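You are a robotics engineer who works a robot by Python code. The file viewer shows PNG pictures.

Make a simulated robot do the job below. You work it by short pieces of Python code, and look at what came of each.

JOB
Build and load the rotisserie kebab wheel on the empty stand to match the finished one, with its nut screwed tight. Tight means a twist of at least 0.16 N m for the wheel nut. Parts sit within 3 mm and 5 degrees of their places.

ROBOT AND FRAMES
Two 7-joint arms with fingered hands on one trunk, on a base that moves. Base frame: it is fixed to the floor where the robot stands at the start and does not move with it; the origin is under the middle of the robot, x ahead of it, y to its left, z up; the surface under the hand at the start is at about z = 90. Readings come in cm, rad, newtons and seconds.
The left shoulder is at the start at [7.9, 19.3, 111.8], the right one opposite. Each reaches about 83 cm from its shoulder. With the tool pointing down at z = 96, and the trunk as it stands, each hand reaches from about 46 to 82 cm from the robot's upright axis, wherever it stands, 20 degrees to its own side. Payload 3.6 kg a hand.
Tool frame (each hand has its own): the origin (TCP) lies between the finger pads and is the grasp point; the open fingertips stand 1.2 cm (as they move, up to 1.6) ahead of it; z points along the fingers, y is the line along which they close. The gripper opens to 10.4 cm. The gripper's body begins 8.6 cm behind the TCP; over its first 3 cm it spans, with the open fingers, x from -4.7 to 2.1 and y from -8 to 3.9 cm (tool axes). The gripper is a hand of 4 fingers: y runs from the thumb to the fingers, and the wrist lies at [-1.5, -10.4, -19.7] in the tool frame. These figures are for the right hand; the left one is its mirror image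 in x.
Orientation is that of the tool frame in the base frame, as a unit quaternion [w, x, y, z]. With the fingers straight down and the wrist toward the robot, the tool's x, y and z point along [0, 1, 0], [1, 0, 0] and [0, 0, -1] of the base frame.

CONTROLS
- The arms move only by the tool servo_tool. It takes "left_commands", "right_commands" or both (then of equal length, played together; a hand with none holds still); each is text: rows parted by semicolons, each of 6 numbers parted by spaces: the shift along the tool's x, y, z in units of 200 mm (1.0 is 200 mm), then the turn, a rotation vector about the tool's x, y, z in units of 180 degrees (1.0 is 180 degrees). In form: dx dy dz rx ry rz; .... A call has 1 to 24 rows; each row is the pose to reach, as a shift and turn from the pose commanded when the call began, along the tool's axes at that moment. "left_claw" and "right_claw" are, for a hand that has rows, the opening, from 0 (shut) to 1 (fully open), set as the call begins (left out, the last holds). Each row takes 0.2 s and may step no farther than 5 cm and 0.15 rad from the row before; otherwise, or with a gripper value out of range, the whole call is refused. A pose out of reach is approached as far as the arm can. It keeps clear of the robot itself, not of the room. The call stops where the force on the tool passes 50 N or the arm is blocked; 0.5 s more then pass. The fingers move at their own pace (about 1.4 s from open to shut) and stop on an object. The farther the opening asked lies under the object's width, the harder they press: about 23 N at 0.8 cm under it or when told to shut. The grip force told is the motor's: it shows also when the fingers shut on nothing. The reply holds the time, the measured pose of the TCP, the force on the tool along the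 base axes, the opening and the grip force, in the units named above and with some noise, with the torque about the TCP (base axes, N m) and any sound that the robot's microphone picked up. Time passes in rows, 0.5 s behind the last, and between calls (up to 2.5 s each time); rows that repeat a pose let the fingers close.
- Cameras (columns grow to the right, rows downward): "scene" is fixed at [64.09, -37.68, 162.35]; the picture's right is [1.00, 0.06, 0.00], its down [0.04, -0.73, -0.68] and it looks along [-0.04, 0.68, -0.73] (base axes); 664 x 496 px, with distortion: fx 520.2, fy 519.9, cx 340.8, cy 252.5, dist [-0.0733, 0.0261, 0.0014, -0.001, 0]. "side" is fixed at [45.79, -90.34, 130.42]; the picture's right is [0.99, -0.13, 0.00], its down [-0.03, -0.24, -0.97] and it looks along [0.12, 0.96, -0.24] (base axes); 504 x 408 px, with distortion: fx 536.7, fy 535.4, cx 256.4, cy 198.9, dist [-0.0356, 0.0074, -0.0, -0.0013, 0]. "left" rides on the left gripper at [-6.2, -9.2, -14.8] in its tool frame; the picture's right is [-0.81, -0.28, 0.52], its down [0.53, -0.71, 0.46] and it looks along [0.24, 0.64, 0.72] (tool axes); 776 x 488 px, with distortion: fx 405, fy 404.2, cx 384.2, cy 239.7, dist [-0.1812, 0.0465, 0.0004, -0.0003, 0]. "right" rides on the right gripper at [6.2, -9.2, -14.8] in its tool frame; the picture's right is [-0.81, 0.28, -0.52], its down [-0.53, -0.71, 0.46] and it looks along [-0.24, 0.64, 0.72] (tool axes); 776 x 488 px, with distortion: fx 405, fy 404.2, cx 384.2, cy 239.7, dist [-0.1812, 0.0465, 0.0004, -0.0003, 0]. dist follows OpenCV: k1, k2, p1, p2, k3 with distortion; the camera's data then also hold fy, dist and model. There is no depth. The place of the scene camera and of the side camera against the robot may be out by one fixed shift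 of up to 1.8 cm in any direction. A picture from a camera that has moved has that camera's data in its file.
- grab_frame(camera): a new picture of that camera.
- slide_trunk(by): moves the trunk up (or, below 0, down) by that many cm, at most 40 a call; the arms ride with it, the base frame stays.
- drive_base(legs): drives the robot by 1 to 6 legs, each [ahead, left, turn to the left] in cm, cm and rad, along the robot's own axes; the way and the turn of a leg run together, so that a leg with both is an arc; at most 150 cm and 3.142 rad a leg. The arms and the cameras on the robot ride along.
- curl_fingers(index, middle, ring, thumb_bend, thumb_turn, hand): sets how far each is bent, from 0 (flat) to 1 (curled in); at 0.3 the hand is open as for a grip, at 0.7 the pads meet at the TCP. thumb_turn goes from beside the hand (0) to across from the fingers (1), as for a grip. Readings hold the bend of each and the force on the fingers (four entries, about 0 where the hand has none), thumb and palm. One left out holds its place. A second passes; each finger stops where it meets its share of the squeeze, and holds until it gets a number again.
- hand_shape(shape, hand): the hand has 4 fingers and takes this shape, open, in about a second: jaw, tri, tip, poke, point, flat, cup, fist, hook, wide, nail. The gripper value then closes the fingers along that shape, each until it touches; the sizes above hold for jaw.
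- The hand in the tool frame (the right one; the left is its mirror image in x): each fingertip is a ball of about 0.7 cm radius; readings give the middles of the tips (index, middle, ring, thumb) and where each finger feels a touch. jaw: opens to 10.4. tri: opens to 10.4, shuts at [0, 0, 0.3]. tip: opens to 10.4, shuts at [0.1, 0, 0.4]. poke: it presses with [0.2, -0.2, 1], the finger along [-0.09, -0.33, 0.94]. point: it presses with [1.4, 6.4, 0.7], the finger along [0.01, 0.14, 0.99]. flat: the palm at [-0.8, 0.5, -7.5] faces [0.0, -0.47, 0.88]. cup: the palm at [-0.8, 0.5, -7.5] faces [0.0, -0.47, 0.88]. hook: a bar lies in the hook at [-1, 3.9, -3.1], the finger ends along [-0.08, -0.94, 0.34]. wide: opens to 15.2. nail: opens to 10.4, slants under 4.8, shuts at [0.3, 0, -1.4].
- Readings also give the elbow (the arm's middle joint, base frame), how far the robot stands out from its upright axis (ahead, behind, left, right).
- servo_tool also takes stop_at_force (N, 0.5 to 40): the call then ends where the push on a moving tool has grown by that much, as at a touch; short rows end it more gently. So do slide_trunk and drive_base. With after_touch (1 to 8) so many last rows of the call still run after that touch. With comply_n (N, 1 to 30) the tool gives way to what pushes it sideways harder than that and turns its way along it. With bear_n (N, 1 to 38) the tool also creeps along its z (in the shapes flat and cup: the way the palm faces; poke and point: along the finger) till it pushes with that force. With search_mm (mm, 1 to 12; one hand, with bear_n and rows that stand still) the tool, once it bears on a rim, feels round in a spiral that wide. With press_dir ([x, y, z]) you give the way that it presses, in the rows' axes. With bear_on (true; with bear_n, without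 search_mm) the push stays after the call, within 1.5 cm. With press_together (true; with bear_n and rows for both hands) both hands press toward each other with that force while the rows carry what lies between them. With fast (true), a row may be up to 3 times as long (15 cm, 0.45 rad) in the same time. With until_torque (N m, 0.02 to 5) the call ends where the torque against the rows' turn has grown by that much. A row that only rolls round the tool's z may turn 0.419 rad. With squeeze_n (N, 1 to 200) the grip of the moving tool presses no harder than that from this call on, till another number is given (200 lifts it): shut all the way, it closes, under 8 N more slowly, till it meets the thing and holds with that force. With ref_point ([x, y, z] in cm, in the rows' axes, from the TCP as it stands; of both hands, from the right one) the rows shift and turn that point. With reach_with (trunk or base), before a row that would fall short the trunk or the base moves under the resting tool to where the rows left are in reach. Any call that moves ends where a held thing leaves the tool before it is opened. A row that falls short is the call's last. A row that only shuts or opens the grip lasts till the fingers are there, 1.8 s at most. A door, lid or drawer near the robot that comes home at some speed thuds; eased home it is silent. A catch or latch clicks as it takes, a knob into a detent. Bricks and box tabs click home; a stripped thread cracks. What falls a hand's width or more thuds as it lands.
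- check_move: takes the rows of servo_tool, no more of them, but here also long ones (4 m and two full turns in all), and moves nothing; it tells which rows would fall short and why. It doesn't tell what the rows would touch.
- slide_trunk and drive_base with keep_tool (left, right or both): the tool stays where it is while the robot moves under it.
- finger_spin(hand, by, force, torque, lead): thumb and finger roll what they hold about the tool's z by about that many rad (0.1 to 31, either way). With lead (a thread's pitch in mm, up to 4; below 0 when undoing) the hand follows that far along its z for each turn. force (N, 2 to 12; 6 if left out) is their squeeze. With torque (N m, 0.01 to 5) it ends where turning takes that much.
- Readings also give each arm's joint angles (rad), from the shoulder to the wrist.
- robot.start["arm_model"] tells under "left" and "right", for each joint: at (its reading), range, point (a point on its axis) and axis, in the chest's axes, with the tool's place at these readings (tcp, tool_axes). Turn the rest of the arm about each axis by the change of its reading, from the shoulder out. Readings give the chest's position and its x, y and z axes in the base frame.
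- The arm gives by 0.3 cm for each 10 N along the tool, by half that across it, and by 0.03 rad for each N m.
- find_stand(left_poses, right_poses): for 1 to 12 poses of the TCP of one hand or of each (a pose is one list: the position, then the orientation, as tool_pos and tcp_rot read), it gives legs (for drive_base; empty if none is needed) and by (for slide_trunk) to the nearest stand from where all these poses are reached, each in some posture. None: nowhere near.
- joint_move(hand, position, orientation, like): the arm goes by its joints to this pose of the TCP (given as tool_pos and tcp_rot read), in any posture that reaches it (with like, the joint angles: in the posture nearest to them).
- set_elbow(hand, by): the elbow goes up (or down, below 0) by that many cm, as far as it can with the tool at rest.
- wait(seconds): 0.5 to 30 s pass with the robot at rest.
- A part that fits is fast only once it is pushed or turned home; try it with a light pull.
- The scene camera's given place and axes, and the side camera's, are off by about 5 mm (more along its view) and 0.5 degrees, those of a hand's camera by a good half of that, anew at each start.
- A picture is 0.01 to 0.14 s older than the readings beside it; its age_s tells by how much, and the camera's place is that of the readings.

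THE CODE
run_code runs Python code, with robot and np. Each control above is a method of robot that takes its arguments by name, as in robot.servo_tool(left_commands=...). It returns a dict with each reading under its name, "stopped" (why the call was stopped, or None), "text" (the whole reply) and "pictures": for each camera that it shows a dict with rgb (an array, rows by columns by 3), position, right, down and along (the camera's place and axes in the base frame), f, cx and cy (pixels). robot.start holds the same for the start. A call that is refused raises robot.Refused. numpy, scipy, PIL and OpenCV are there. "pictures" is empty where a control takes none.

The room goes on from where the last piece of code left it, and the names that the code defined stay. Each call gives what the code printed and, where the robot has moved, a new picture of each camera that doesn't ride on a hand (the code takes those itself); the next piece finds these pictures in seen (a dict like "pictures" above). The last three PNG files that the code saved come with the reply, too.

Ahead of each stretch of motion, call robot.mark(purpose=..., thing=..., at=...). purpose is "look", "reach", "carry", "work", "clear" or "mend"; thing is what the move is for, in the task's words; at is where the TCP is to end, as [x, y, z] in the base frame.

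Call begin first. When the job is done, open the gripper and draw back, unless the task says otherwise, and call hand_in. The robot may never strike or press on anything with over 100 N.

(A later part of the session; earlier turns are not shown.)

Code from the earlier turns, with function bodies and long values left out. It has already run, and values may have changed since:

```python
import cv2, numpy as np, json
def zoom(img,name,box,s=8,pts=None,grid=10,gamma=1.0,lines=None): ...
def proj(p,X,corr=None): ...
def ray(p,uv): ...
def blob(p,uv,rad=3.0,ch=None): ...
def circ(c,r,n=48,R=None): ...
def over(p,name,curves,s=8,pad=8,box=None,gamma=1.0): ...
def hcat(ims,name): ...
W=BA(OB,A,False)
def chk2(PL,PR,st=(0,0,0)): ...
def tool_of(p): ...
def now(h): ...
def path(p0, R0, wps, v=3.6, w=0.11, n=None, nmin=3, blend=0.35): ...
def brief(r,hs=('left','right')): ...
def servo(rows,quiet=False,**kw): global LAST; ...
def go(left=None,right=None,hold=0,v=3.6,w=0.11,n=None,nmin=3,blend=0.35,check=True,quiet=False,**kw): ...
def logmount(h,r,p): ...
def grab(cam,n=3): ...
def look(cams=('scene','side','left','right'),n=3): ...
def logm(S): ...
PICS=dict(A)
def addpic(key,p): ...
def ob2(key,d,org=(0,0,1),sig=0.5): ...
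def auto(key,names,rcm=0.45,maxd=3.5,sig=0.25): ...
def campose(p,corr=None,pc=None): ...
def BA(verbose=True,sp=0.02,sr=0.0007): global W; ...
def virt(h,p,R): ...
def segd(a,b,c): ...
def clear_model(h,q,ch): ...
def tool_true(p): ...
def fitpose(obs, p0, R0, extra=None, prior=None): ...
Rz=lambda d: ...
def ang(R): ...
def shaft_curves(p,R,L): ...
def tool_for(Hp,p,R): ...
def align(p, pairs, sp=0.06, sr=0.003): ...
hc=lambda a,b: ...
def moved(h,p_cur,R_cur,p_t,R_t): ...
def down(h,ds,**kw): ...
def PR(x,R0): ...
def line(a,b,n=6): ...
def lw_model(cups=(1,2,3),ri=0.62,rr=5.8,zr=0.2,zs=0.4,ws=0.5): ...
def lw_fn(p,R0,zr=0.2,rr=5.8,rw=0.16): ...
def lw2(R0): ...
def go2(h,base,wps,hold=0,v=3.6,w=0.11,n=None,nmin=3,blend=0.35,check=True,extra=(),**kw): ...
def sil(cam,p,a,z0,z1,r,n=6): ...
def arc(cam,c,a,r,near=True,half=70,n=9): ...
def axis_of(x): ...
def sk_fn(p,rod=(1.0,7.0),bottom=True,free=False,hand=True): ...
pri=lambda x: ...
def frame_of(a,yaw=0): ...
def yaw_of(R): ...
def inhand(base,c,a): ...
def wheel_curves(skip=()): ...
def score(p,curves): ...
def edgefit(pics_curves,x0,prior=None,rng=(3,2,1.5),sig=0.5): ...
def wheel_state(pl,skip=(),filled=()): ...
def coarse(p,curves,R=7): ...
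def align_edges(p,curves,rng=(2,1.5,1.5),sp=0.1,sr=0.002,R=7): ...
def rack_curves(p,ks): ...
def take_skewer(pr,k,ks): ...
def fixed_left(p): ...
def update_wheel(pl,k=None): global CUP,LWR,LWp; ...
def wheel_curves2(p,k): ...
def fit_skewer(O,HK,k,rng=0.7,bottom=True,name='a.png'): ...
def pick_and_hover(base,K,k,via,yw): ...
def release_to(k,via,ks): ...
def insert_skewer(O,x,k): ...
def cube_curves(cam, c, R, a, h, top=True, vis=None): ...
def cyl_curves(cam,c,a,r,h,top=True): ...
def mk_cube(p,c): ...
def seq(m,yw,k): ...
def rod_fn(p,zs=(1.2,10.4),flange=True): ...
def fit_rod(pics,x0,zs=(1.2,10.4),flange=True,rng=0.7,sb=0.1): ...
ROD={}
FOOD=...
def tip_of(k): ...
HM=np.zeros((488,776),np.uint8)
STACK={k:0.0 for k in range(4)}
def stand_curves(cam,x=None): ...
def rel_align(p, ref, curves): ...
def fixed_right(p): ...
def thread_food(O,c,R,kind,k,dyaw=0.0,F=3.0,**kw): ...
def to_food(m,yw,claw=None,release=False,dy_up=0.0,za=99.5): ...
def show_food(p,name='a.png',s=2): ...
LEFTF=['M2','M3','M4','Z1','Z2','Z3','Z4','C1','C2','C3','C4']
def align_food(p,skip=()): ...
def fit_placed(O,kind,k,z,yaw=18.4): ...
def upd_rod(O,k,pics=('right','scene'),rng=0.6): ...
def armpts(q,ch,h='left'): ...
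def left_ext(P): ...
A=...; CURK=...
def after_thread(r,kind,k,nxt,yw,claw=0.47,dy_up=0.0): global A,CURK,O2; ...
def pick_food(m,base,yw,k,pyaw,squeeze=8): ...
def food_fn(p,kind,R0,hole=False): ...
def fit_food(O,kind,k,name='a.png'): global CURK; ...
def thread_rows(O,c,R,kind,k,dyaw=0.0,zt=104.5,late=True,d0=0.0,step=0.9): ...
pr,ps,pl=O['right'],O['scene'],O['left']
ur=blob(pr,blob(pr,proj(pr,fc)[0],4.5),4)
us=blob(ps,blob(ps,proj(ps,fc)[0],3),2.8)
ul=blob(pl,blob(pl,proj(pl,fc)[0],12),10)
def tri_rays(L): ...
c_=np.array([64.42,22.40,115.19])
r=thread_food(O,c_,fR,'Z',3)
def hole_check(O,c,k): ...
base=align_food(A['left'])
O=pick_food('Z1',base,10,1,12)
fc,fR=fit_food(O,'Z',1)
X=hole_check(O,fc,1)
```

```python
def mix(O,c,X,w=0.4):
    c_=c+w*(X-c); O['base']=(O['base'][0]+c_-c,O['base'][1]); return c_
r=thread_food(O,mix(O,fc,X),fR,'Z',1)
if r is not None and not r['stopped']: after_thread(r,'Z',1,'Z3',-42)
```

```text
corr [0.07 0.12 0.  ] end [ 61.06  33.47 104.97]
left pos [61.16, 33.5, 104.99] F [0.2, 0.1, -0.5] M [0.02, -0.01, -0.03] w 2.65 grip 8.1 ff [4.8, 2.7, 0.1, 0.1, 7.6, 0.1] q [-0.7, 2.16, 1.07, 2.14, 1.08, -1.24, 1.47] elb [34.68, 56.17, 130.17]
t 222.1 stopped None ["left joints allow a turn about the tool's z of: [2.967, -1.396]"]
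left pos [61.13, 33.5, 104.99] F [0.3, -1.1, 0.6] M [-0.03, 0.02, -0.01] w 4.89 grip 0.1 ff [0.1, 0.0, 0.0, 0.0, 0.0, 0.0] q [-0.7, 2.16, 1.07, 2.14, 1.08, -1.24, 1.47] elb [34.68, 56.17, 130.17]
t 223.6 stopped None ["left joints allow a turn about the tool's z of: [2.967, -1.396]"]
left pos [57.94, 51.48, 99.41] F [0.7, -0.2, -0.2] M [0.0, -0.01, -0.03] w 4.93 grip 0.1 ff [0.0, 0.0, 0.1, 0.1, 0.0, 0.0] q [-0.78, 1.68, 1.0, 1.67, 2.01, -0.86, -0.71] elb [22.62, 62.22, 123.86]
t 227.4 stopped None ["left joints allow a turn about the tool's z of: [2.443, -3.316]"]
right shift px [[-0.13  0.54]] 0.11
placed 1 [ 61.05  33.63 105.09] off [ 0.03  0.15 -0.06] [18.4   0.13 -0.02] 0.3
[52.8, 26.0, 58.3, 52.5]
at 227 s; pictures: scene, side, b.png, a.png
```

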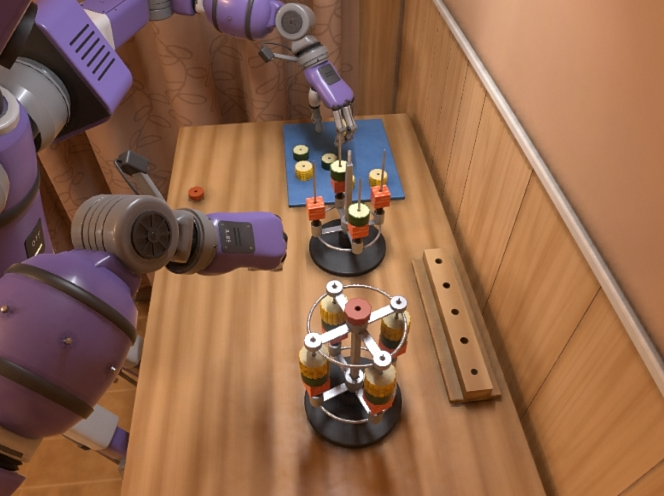

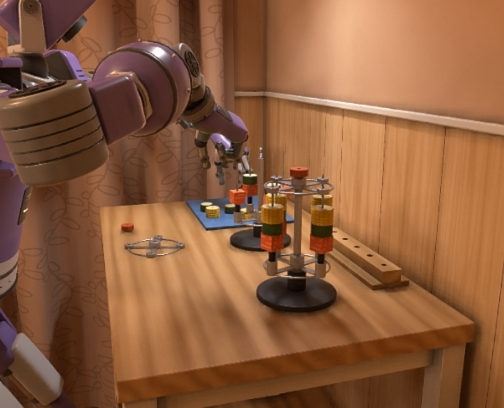

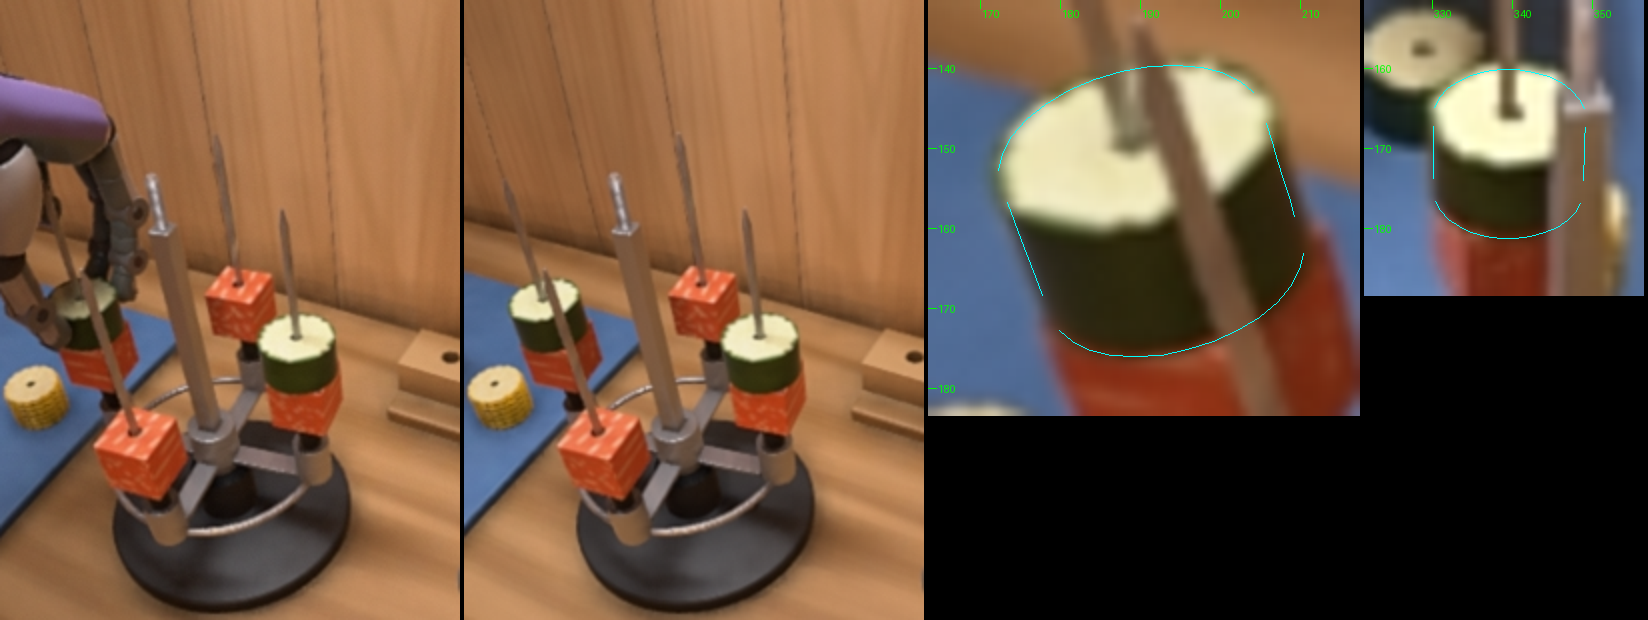

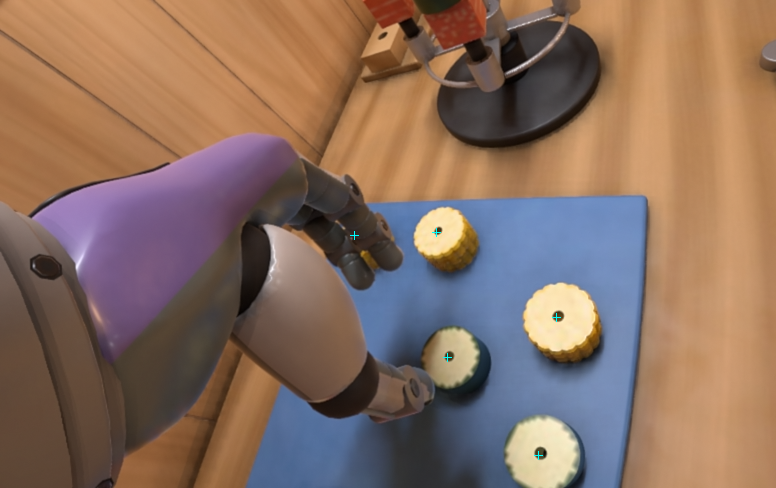

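```python
base=align_food(A['left']); print(base[0],yaw_of(base[1]))
O=pick_food('Z3',base,-42,0,-62); LEFTF.remove('Z3')
fc,fR=fit_food(O,'Z',0); X=hole_check(O,fc,0)
```

```text
aligned on ['Z2', 'C1', 'C2'] max res 0.43 [-0.054  0.038  0.003 -0.002 -0.002  0.002]
[57.968 51.467 99.463] -41.86860782151966
left pos [57.87, 51.57, 92.75] F [0.0, 0.4, 0.1] M [0.01, 0.0, -0.02] w 4.93 grip 0.0 ff [0.0, 0.0, 0.0, 0.1, 0.0, 0.0] q [-0.92, 1.74, 0.92, 1.61, 2.13, -0.68, -0.88] elb [24.53, 61.77, 123.1]
t 229.1 stopped None ["left joints allow a turn about the tool's z of: [2.269, -0.175]"]
stands [52.7, 26.0, 58.4, 52.5]
left pos [57.87, 51.56, 92.78] F [-0.5, -0.6, 0.4] M [-0.02, -0.01, 0.01] w 2.88 grip 8.1 ff [3.5, 3.4, 0.0, 0.0, 6.9, 0.1] q [-0.92, 1.74, 0.92, 1.61, 2.13, -0.68, -0.87] elb [24.53, 61.77, 123.1]
t 230.6 stopped None ["left joints allow a turn about the tool's z of: [2.269, -0.175]"]
[[-0.85, 2.32, 0.39], [0.8, 2.24, 0.39], [2.46, -0.74, -5.89], [0.04, -2.23, 0.31]] [[-0.72, 1.83, 0.39], [0.59, 1.68, 0.44], None, [-0.02, -1.6, 0.32]]
left pos [68.46, 29.76, 114.53] F [0.1, 0.7, -0.4] M [0.0, -0.02, 0.02] w 2.81 grip 8.0 ff [3.9, 4.0, 0.0, 0.0, 7.6, 0.1] q [-0.7, 2.37, 1.13, 1.36, 2.32, -1.04, -0.68] elb [38.42, 51.42, 133.18]
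t 234.0 stopped None ["left joints allow a turn about the tool's z of: [0.524, -1.92]"]
right shift px [[-0.07  0.58]] 0.1
rods [0.24, 0.09, 0.22, 0.16] 2cam [ 68.45  29.54 114.97] 0.41 joint [ 68.45  29.58 114.95] [-62.02   0.41   0.16] 0.34 left shift [ 0.11 -0.1  -0.1 ] in hand [-0.13  0.19 -0.43] tool tilt [ 0.33 -0.13]
bottom-tip [ 0.08 -0.18  1.12] rod tilt [-0.002 -0.004]
hole by 2 cams [ 68.53  29.67 114.94] [0.054, 0.15] minus fit [ 0.08  0.1  -0.01]
at 234 s; pictures: scene, side, a.png
```

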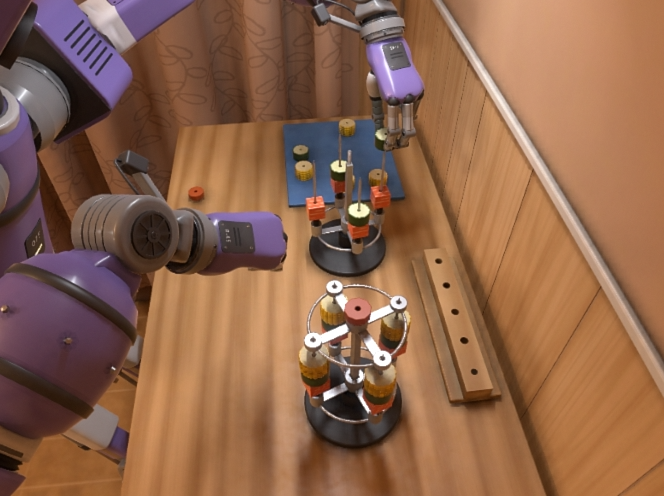

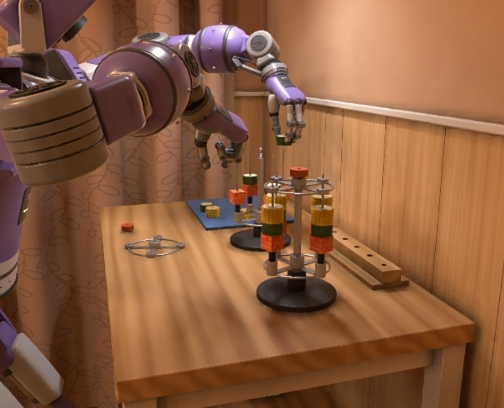

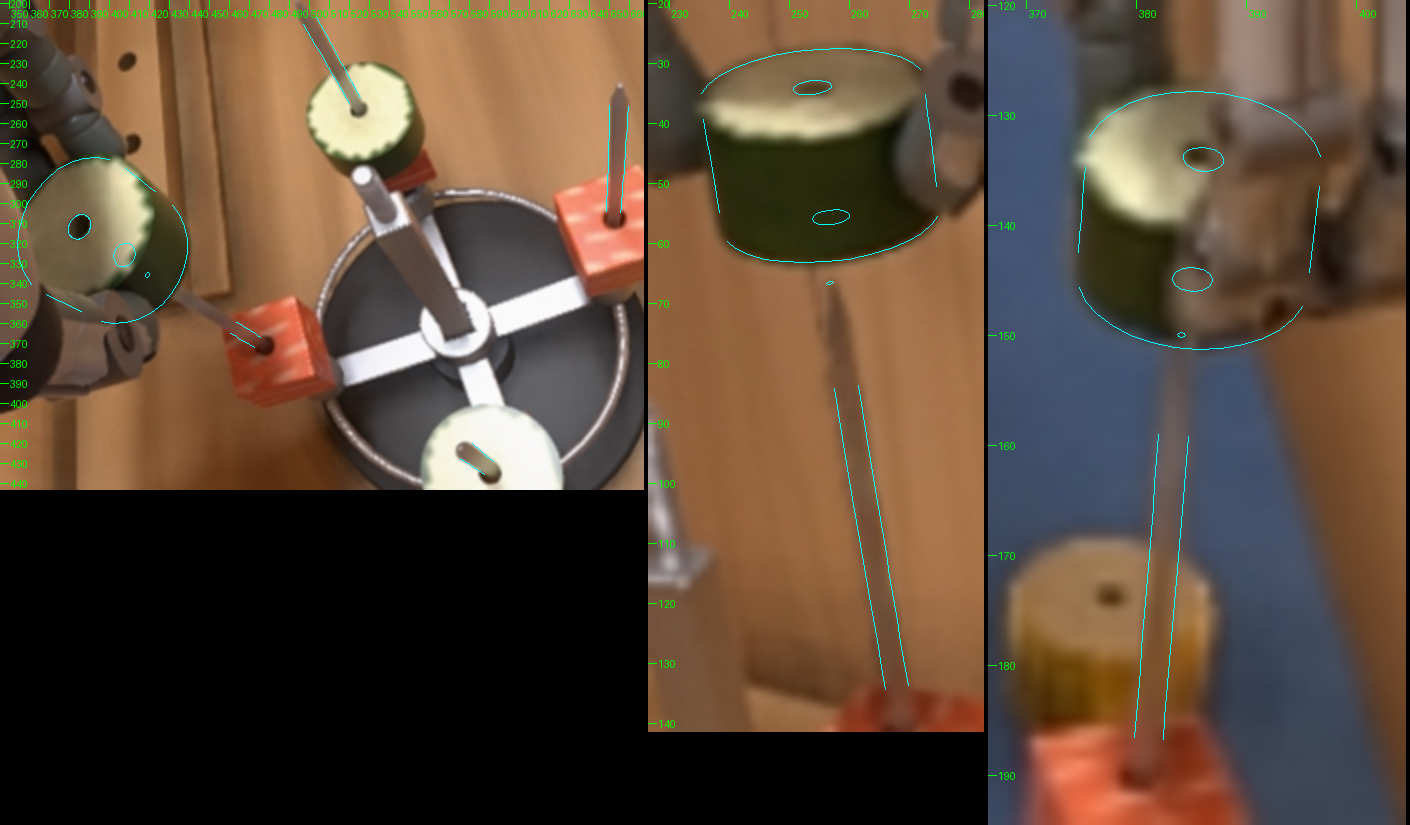

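```python
r=thread_food(O,mix(O,fc,fc+[-0.04,0.0,0],1.0),fR,'Z',0)
if r is not None and not r['stopped']: after_thread(r,'Z',0,'Z2',-35)
```

```text
corr [-0.06  0.17  0.  ] end [ 68.4   30.02 104.82]
left pos [68.27, 30.01, 104.87] F [0.0, -0.3, -0.2] M [0.02, 0.01, 0.0] w 2.84 grip 8.4 ff [4.7, 3.5, 0.0, 0.1, 7.7, 0.0] q [-0.85, 2.33, 1.09, 1.44, 2.26, -0.84, -0.74] elb [39.04, 52.47, 129.43]
t 238.5 stopped None ["left joints allow a turn about the tool's z of: [0.698, -0.524]"]
left pos [68.26, 30.0, 104.87] F [-0.8, 0.1, 0.2] M [0.0, -0.03, -0.03] w 4.79 grip 0.0 ff [0.1, 0.0, 0.0, 0.0, 0.0, 0.0] q [-0.85, 2.33, 1.09, 1.44, 2.26, -0.84, -0.74] elb [39.04, 52.47, 129.43]
t 240.0 stopped None ["left joints allow a turn about the tool's z of: [0.698, -0.524]"]
left pos [51.13, 54.0, 99.34] F [-0.1, 0.2, -0.3] M [0.04, -0.03, 0.0] w 4.83 grip 0.1 ff [0.0, 0.1, 0.0, 0.0, 0.0, 0.0] q [-0.41, 1.35, 0.8, 1.87, 1.74, -1.04, -0.55] elb [14.62, 62.31, 118.21]
t 244.0 stopped None ["left joints allow a turn about the tool's z of: [2.618, -3.142]"]
right shift px [[-0.07  0.54]] 0.1
placed 0 [ 68.43  29.82 105.06] off [ 0.02  0.03 -0.05] [18.4   0.03 -0.05] 0.29
[46.5, 26.0, 58.9, 52.5]
at 244 s; pictures: scene, side, b.png, a.png
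```

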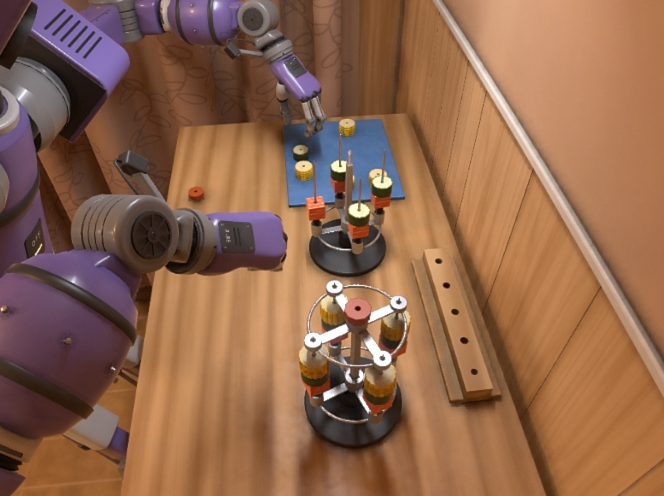

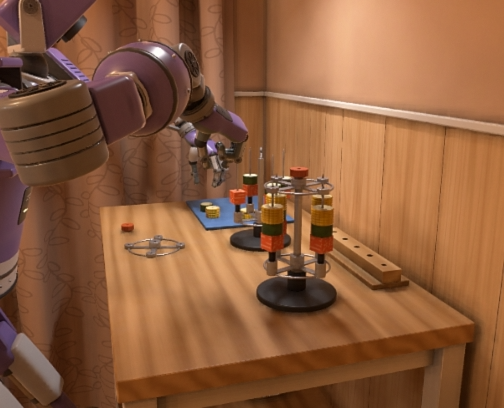

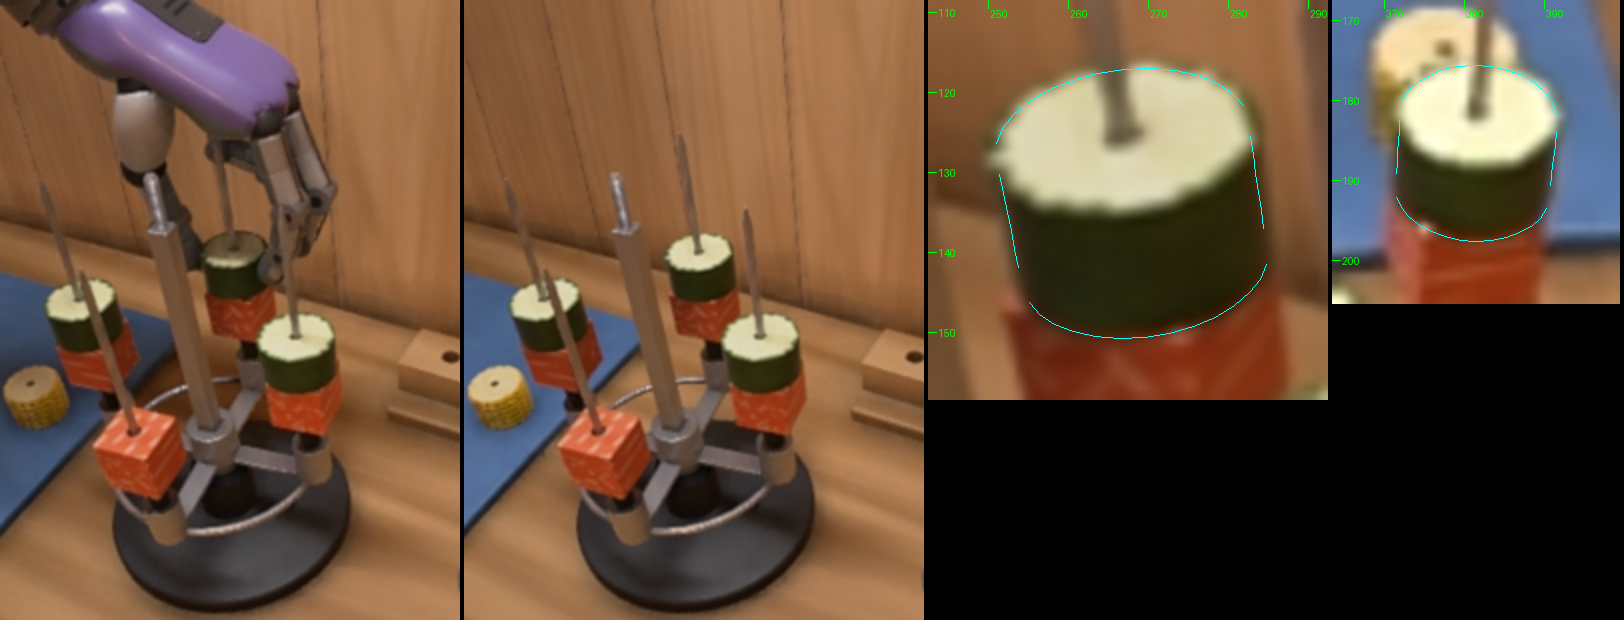

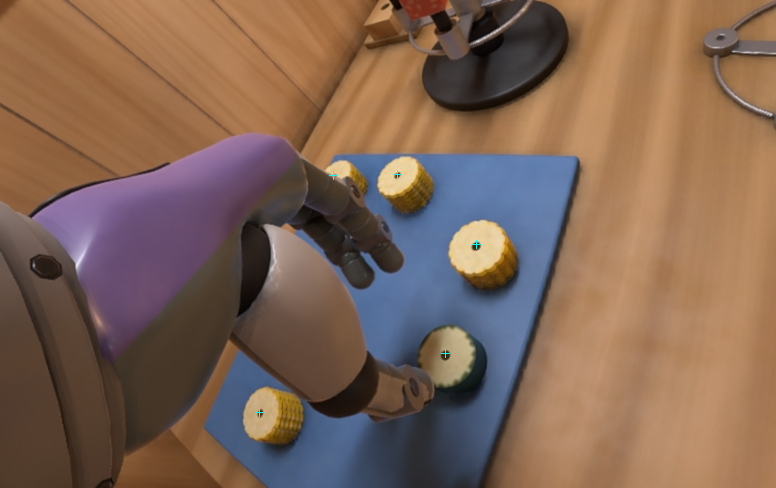

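```python
def align_food(p,tgt=None):
    prs=[];used=[]; p['pc']=np.zeros(6)
    for m in LEFTF:
        uv=proj(p,W[m])[0]
        if not(12<uv[0]<764 and 12<uv[1]<476): continue
        u,v=uv.round().astype(int)
        if m!=tgt and HM[v-9:v+10,u-9:u+10].any(): continue
        rad=0.3*405/np.linalg.norm(W[m]-campose(p)[0])+3
        b=blob(p,uv,rad+1.5); b=blob(p,b,rad)
        if np.linalg.norm(b-uv)<7: prs.append((W[m],b,0.4)); used.append(m)
    res=align(p,prs,0.1,0.002); print('aligned on',used,'max res',abs(res).max().round(2),p['pc'].round(3)); return tool_true(p)
base=align_food(A['left'],'Z2'); print(base[0],yaw_of(base[1]))
O=pick_food('Z2',base,-35,2,-67); LEFTF.remove('Z2')
fc,fR=fit_food(O,'Z',2); X=hole_check(O,fc,2)
```

```text
aligned on ['Z2', 'C1', 'C2', 'C4'] max res 0.52 [ 0.001 -0.099 -0.037 -0.    -0.     0.   ]
[51.284 54.111 99.419] -34.931124394809466
left pos [51.36, 54.04, 92.83] F [0.3, -0.9, -0.5] M [0.0, 0.01, 0.03] w 4.83 grip 0.0 ff [0.0, 0.1, 0.0, 0.1, 0.0, 0.0] q [-0.43, 1.39, 0.59, 1.81, 1.77, -0.82, -0.65] elb [15.32, 62.51, 118.63]
t 245.9 stopped None ["left joints allow a turn about the tool's z of: [2.618, -3.665]"]
stands [46.7, 26.0, 59.1, 52.5]
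left pos [51.36, 54.04, 92.82] F [0.0, -0.8, 0.1] M [-0.01, -0.01, 0.05] w 2.91 grip 6.0 ff [3.7, 1.4, 0.0, 0.0, 5.5, 0.1] q [-0.43, 1.39, 0.59, 1.81, 1.77, -0.82, -0.65] elb [15.32, 62.51, 118.63]
t 247.4 stopped None ["left joints allow a turn about the tool's z of: [2.618, -3.665]"]
[[-0.98, 2.02, 0.33], [0.74, 2.24, 0.4], [2.5, -0.78, -5.83], [-0.02, -2.32, 0.28]] [[-0.64, 1.59, 0.45], [0.7, 1.63, 0.42], None, [-0.08, -1.8, 0.29]]
left pos [57.39, 25.92, 114.69] F [0.9, 0.8, 0.0] M [0.02, 0.0, -0.04] w 2.7 grip 8.1 ff [5.4, 2.4, 0.1, 0.0, 7.5, 0.0] q [-0.47, 2.2, 1.02, 1.89, 2.23, -0.91, -0.46] elb [32.65, 55.46, 135.26]
t 251.0 stopped None ["left joints allow a turn about the tool's z of: [1.396, -2.094]"]
right shift px [[-0.05  0.61]] 0.11
rods [0.11, 0.13, 0.19, 0.09] 2cam [ 57.32  25.91 114.96] 0.27 joint [ 57.34  25.95 114.93] [-67.07   0.1    0.21] 0.27 left shift [ 0.01 -0.11 -0.11] in hand [-0.06 -0.01 -0.46] tool tilt [-0.16  0.01]
bottom-tip [ 0.01 -0.04  1.1 ] rod tilt [ 0.    -0.011]
hole by 2 cams [ 57.32  25.76 114.95] [0.02, 0.055] minus fit [-0.03 -0.19  0.02]
at 251 s; pictures: scene, side, a.png
```

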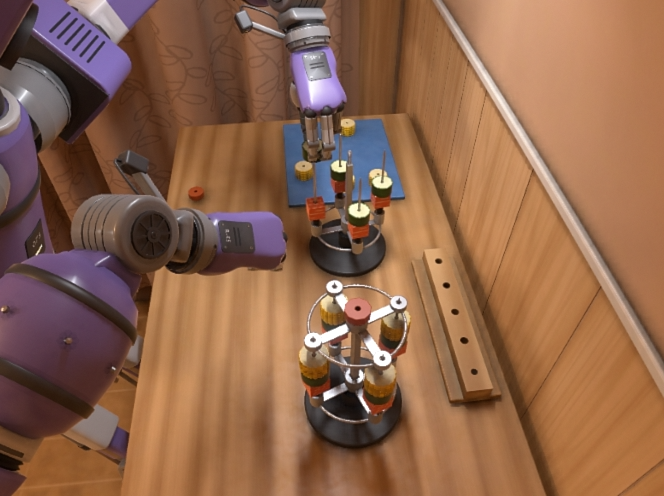

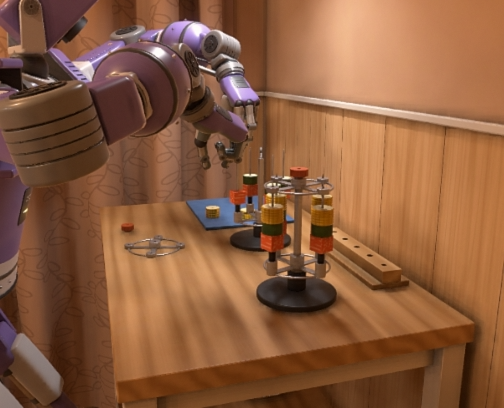

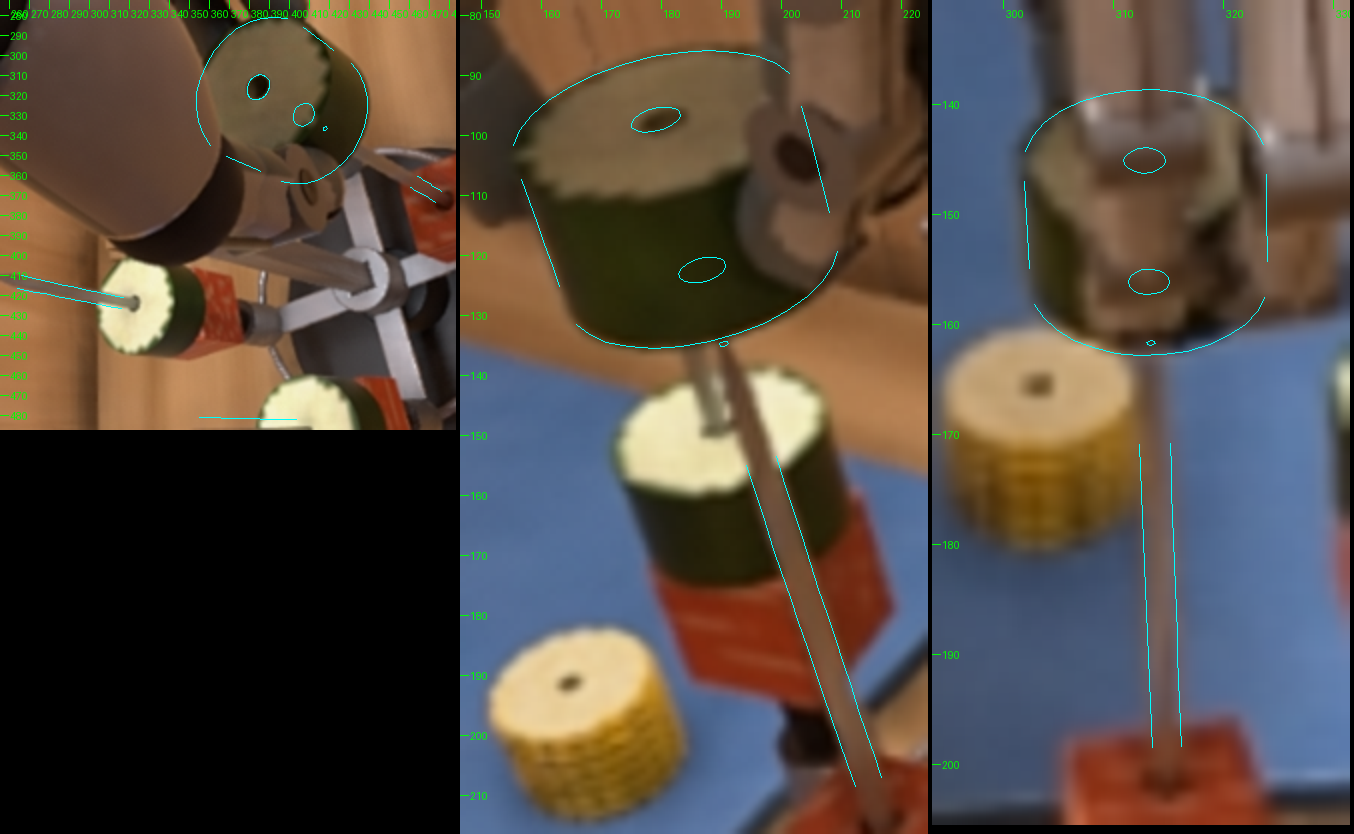

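```python
r=thread_food(O,fc,fR,'Z',2)
if r is not None and not r['stopped']: after_thread(r,'Z',2,'C1',-48,claw=0.5)
```

```text
corr [-0.01  0.01  0.  ] end [ 57.38  26.08 104.78]
left pos [57.18, 26.09, 104.83] F [0.1, -0.1, -0.1] M [0.0, -0.01, -0.01] w 2.69 grip 8.4 ff [5.4, 2.6, 0.2, 0.1, 7.6, 0.0] q [-0.61, 2.19, 0.91, 1.96, 2.08, -0.69, -0.46] elb [34.41, 55.45, 132.27]
t 255.6 stopped None ["left joints allow a turn about the tool's z of: [1.396, -0.349]"]
left pos [57.18, 26.04, 104.84] F [-0.7, 0.3, 0.1] M [0.02, -0.03, -0.03] w 5.18 grip 0.1 ff [0.1, 0.0, 0.1, 0.1, 0.0, 0.0] q [-0.61, 2.19, 0.91, 1.96, 2.08, -0.69, -0.46] elb [34.41, 55.45, 132.27]
t 257.3 stopped None ["left joints allow a turn about the tool's z of: [1.396, -0.349]"]
left pos [52.63, 47.73, 99.29] F [0.0, -0.4, -0.1] M [0.02, 0.0, -0.01] w 5.2 grip 0.0 ff [0.0, 0.0, 0.0, 0.1, 0.1, 0.0] q [-0.45, 1.54, 0.73, 1.92, 1.89, -0.93, -0.66] elb [19.03, 62.94, 121.91]
t 260.6 stopped None ["left joints allow a turn about the tool's z of: [2.793, -3.316]"]
right shift px [[-0.1   0.57]] 0.1
placed 2 [ 57.2   26.02 105.1 ] off [-0.1  -0.05  0.01] [18.4  -0.06  0.27] 0.36
[47.3, 26.0, 57.1, 52.5]
at 261 s; pictures: scene, side, b.png, a.png
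```

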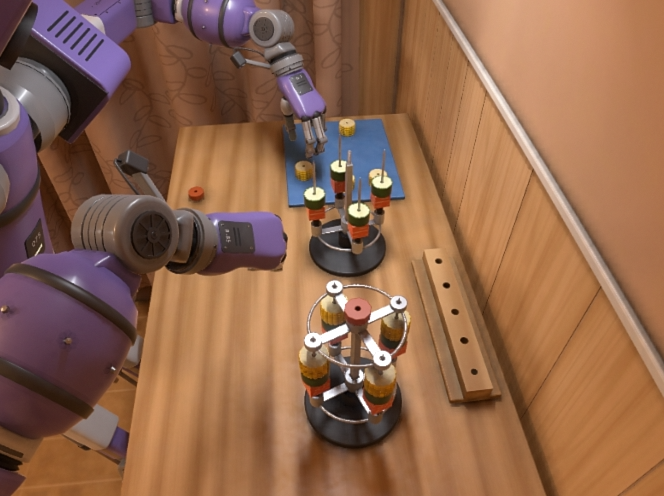

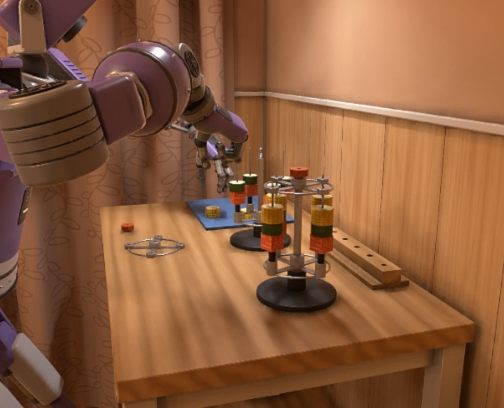

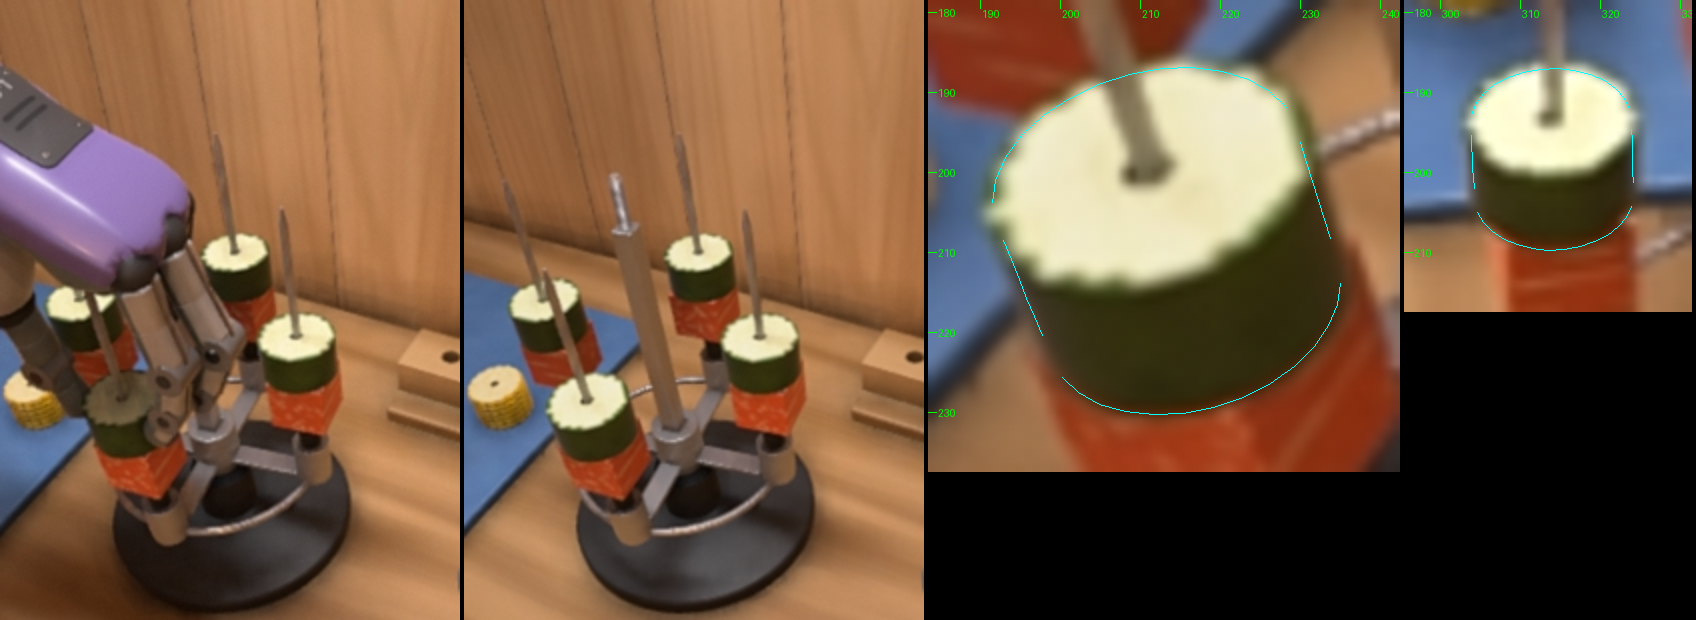

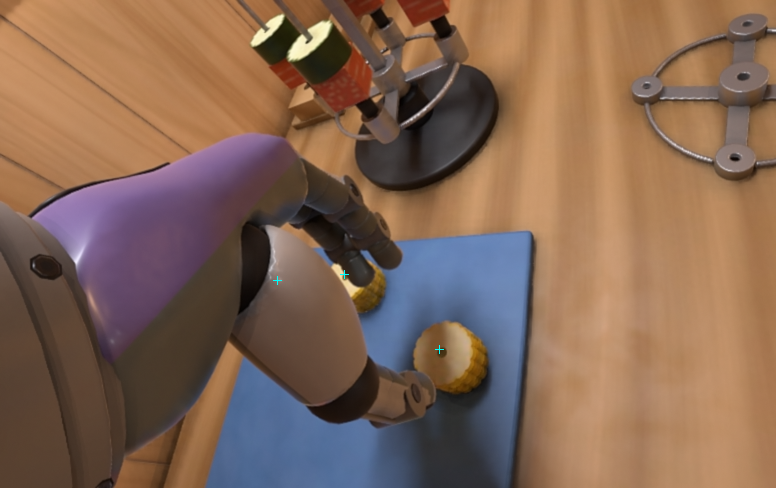

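```python
PICS['C1l']=A['left']; PICS['C1r']=A['right']; PICS['C1s']=A['scene']
base=align_food(A['left'],'C1'); print(base[0],yaw_of(base[1]))
O=pick_food('C1',base,-48,2,-67); LEFTF.remove('C1')
fc,fR=fit_food(O,'C',2); X=hole_check(O,fc,2)
```

```text
aligned on ['C1'] max res 0.19 [-0.102 -0.135  0.035  0.001 -0.001  0.   ]
[52.662 47.663 99.446] -48.05265115442966
left pos [52.59, 47.6, 93.12] F [0.5, -0.6, -0.7] M [0.01, 0.0, 0.01] w 5.2 grip 0.1 ff [0.1, 0.0, 0.0, 0.1, 0.0, 0.1] q [-0.55, 1.61, 0.59, 1.87, 1.95, -0.7, -0.77] elb [20.41, 62.92, 122.84]
t 262.1 stopped None ["left joints allow a turn about the tool's z of: [2.618, -2.967]"]
stands [47.3, 26.0, 57.0, 52.5]
left pos [52.59, 47.59, 93.15] F [0.2, -0.1, -0.3] M [0.03, -0.01, 0.0] w 3.08 grip 7.8 ff [3.7, 2.9, 0.0, 0.0, 6.9, 0.0] q [-0.55, 1.61, 0.59, 1.87, 1.95, -0.7, -0.77] elb [20.21, 62.66, 122.95]
t 263.6 stopped None ["left joints allow a turn about the tool's z of: [2.618, -2.967]"]
[[-0.91, 2.12, 0.42], [0.96, 2.27, 0.41], [2.53, -0.73, -5.77], [0.03, -2.35, 0.31]] [[-0.73, 1.55, 0.42], [0.71, 1.76, 0.4], None, [0.11, -1.86, 0.33]]
left pos [57.25, 25.93, 114.87] F [-0.6, 0.0, -0.5] M [-0.04, 0.0, -0.03] w 2.89 grip 8.1 ff [4.2, 3.4, 0.0, 0.0, 7.4, 0.1] q [-0.44, 2.21, 1.0, 1.88, 2.26, -0.91, -0.46] elb [32.93, 55.31, 135.3]
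t 267.0 stopped None ["left joints allow a turn about the tool's z of: [1.396, -2.094]"]
right shift px [[-0.13  0.5 ]] 0.1
rods [0.17, 0.16, 0.2, 0.12] 2cam [ 57.35  26.   115.56] 0.43 joint [ 57.35  25.96 115.6 ] [-66.71   0.2    0.23] 0.26 left shift [ 0.01 -0.08  0.26] in hand [ 0.09  0.02 -0.51] tool tilt [0.27 0.17]
bottom-tip [ 0.09 -0.    1.2 ] rod tilt [-0.005 -0.012]
hole by 2 cams [ 57.44  26.03 115.39] [0.074, 0.206] minus fit [ 0.09  0.07 -0.21]
at 267 s; pictures: scene, side, a.png
```

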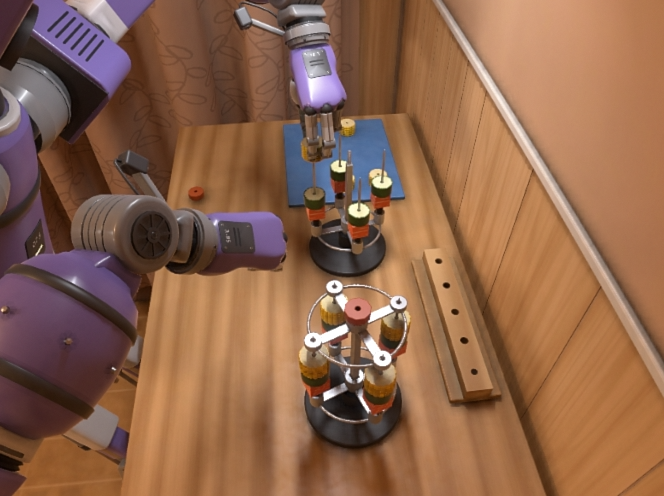

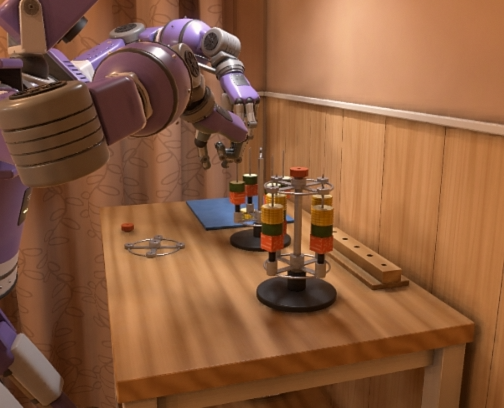

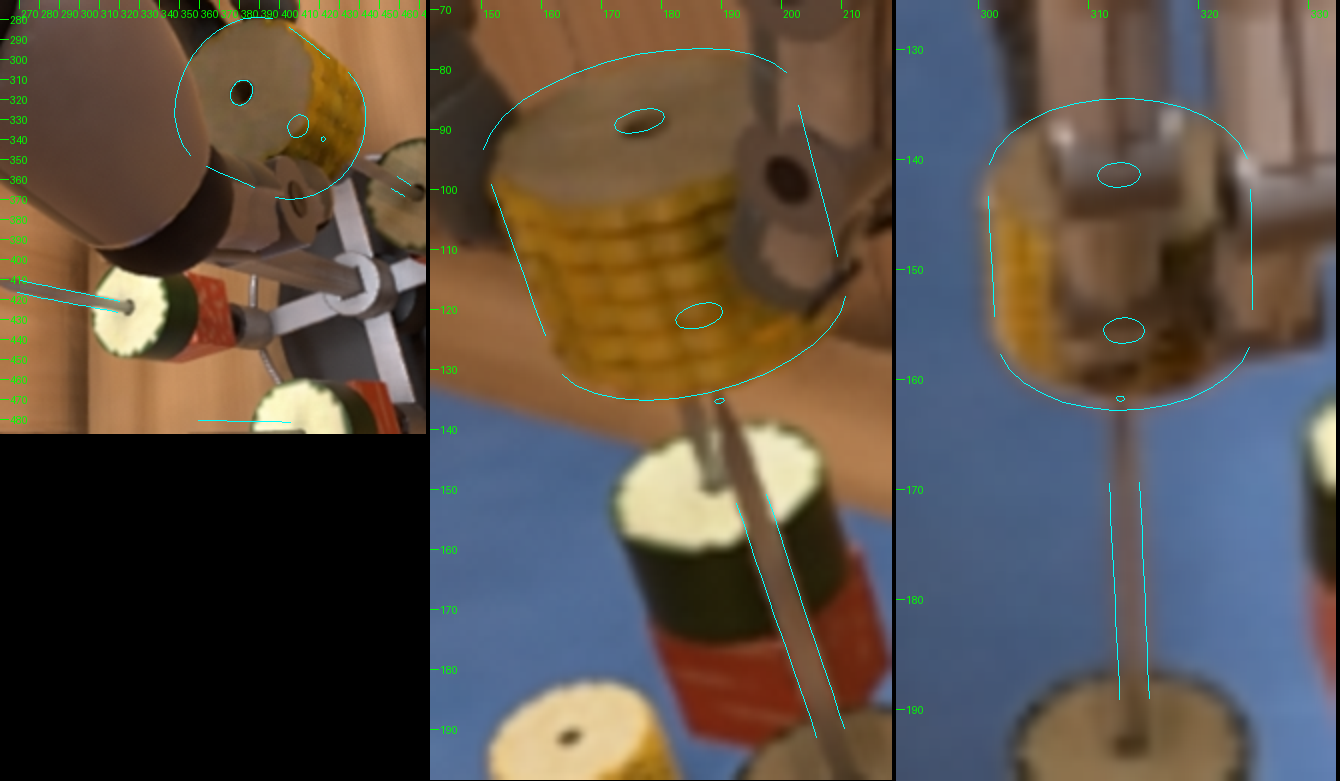

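```python
def corn_dims(pics,m):
    c0=W[m]
    def mk(p):
        cam=campose(p)[0]
        return lambda x:cyl_curves(cam,x[:3],np.array([0,0,1.]),x[3],x[4],top=False)+[(circ(x[:3],0.29,12),0)]
    fs=[(p,mk(p)) for p in pics]
    x,sd,md=edgefit(fs,np.r_[c0,1.8,2.65],prior=lambda x:(x[:3]-c0)/0.15,rng=(2.5,2,1.5)); print(m,x.round(2),md)
    return [over(p,None,[q for q,_ in g(x)],6) for p,g in fs]
hcat(corn_dims([PICS['C1l'],PICS['C1r'],PICS['C1s']],'C1')+corn_dims([O['right']],'C2'),'b.png')
```

```text
C1 [52.64 47.73 93.67  1.86  2.41] 0.29
C2 [61.61 44.44 93.72  1.83  2.48] 0.19
at 267 s; pictures: b.png
```

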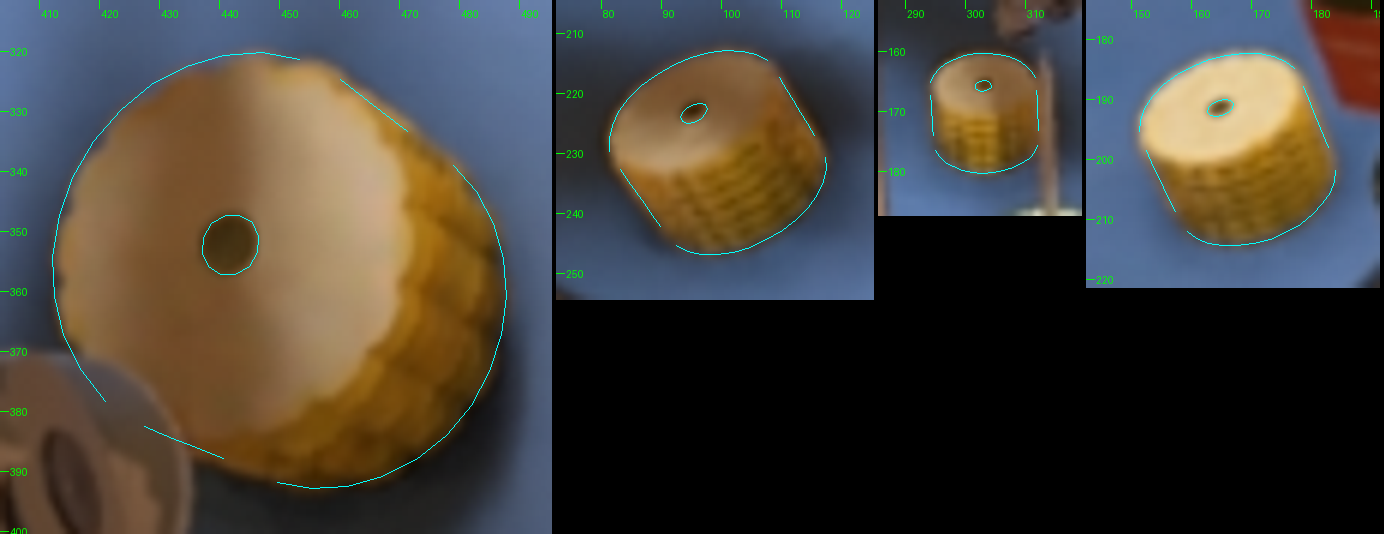

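```python
FOOD['C']['h']=2.52; FOOD['C']['w']=3.63
_ff=food_fn
def food_fn(p,kind,R0,hole=False):
    cam=campose(p)[0]; f=FOOD[kind]
    def fn(x):
        c,R=PR(x,R0)
        cv=cube_curves(cam,c,R,2.71,f['h'],top=False) if kind=='M' else cyl_curves(cam,c,R[:,2],f['w']/2,f['h'],top=False)
        if p['cam']=='left' or (p['cam']=='right' and CURK>=0): cv+=[(circ(c,0.28,24,R),0)]
        return cv
    return fn
fc,fR=fit_food(O,'C',2)
```

```text
right shift px [[-0.13  0.5 ]] 0.1
rods [0.17, 0.13, 0.21, 0.12] 2cam [ 57.35  25.85 115.55] 0.16 joint [ 57.39  25.93 115.51] [-66.71   0.17   0.11] 0.18 left shift [ 0.02 -0.09  0.21] in hand [ 0.11  0.06 -0.46] tool tilt [0.27 0.17]
bottom-tip [ 0.13 -0.04  1.24] rod tilt [-0.005 -0.012]
at 267 s; pictures: a.png
```

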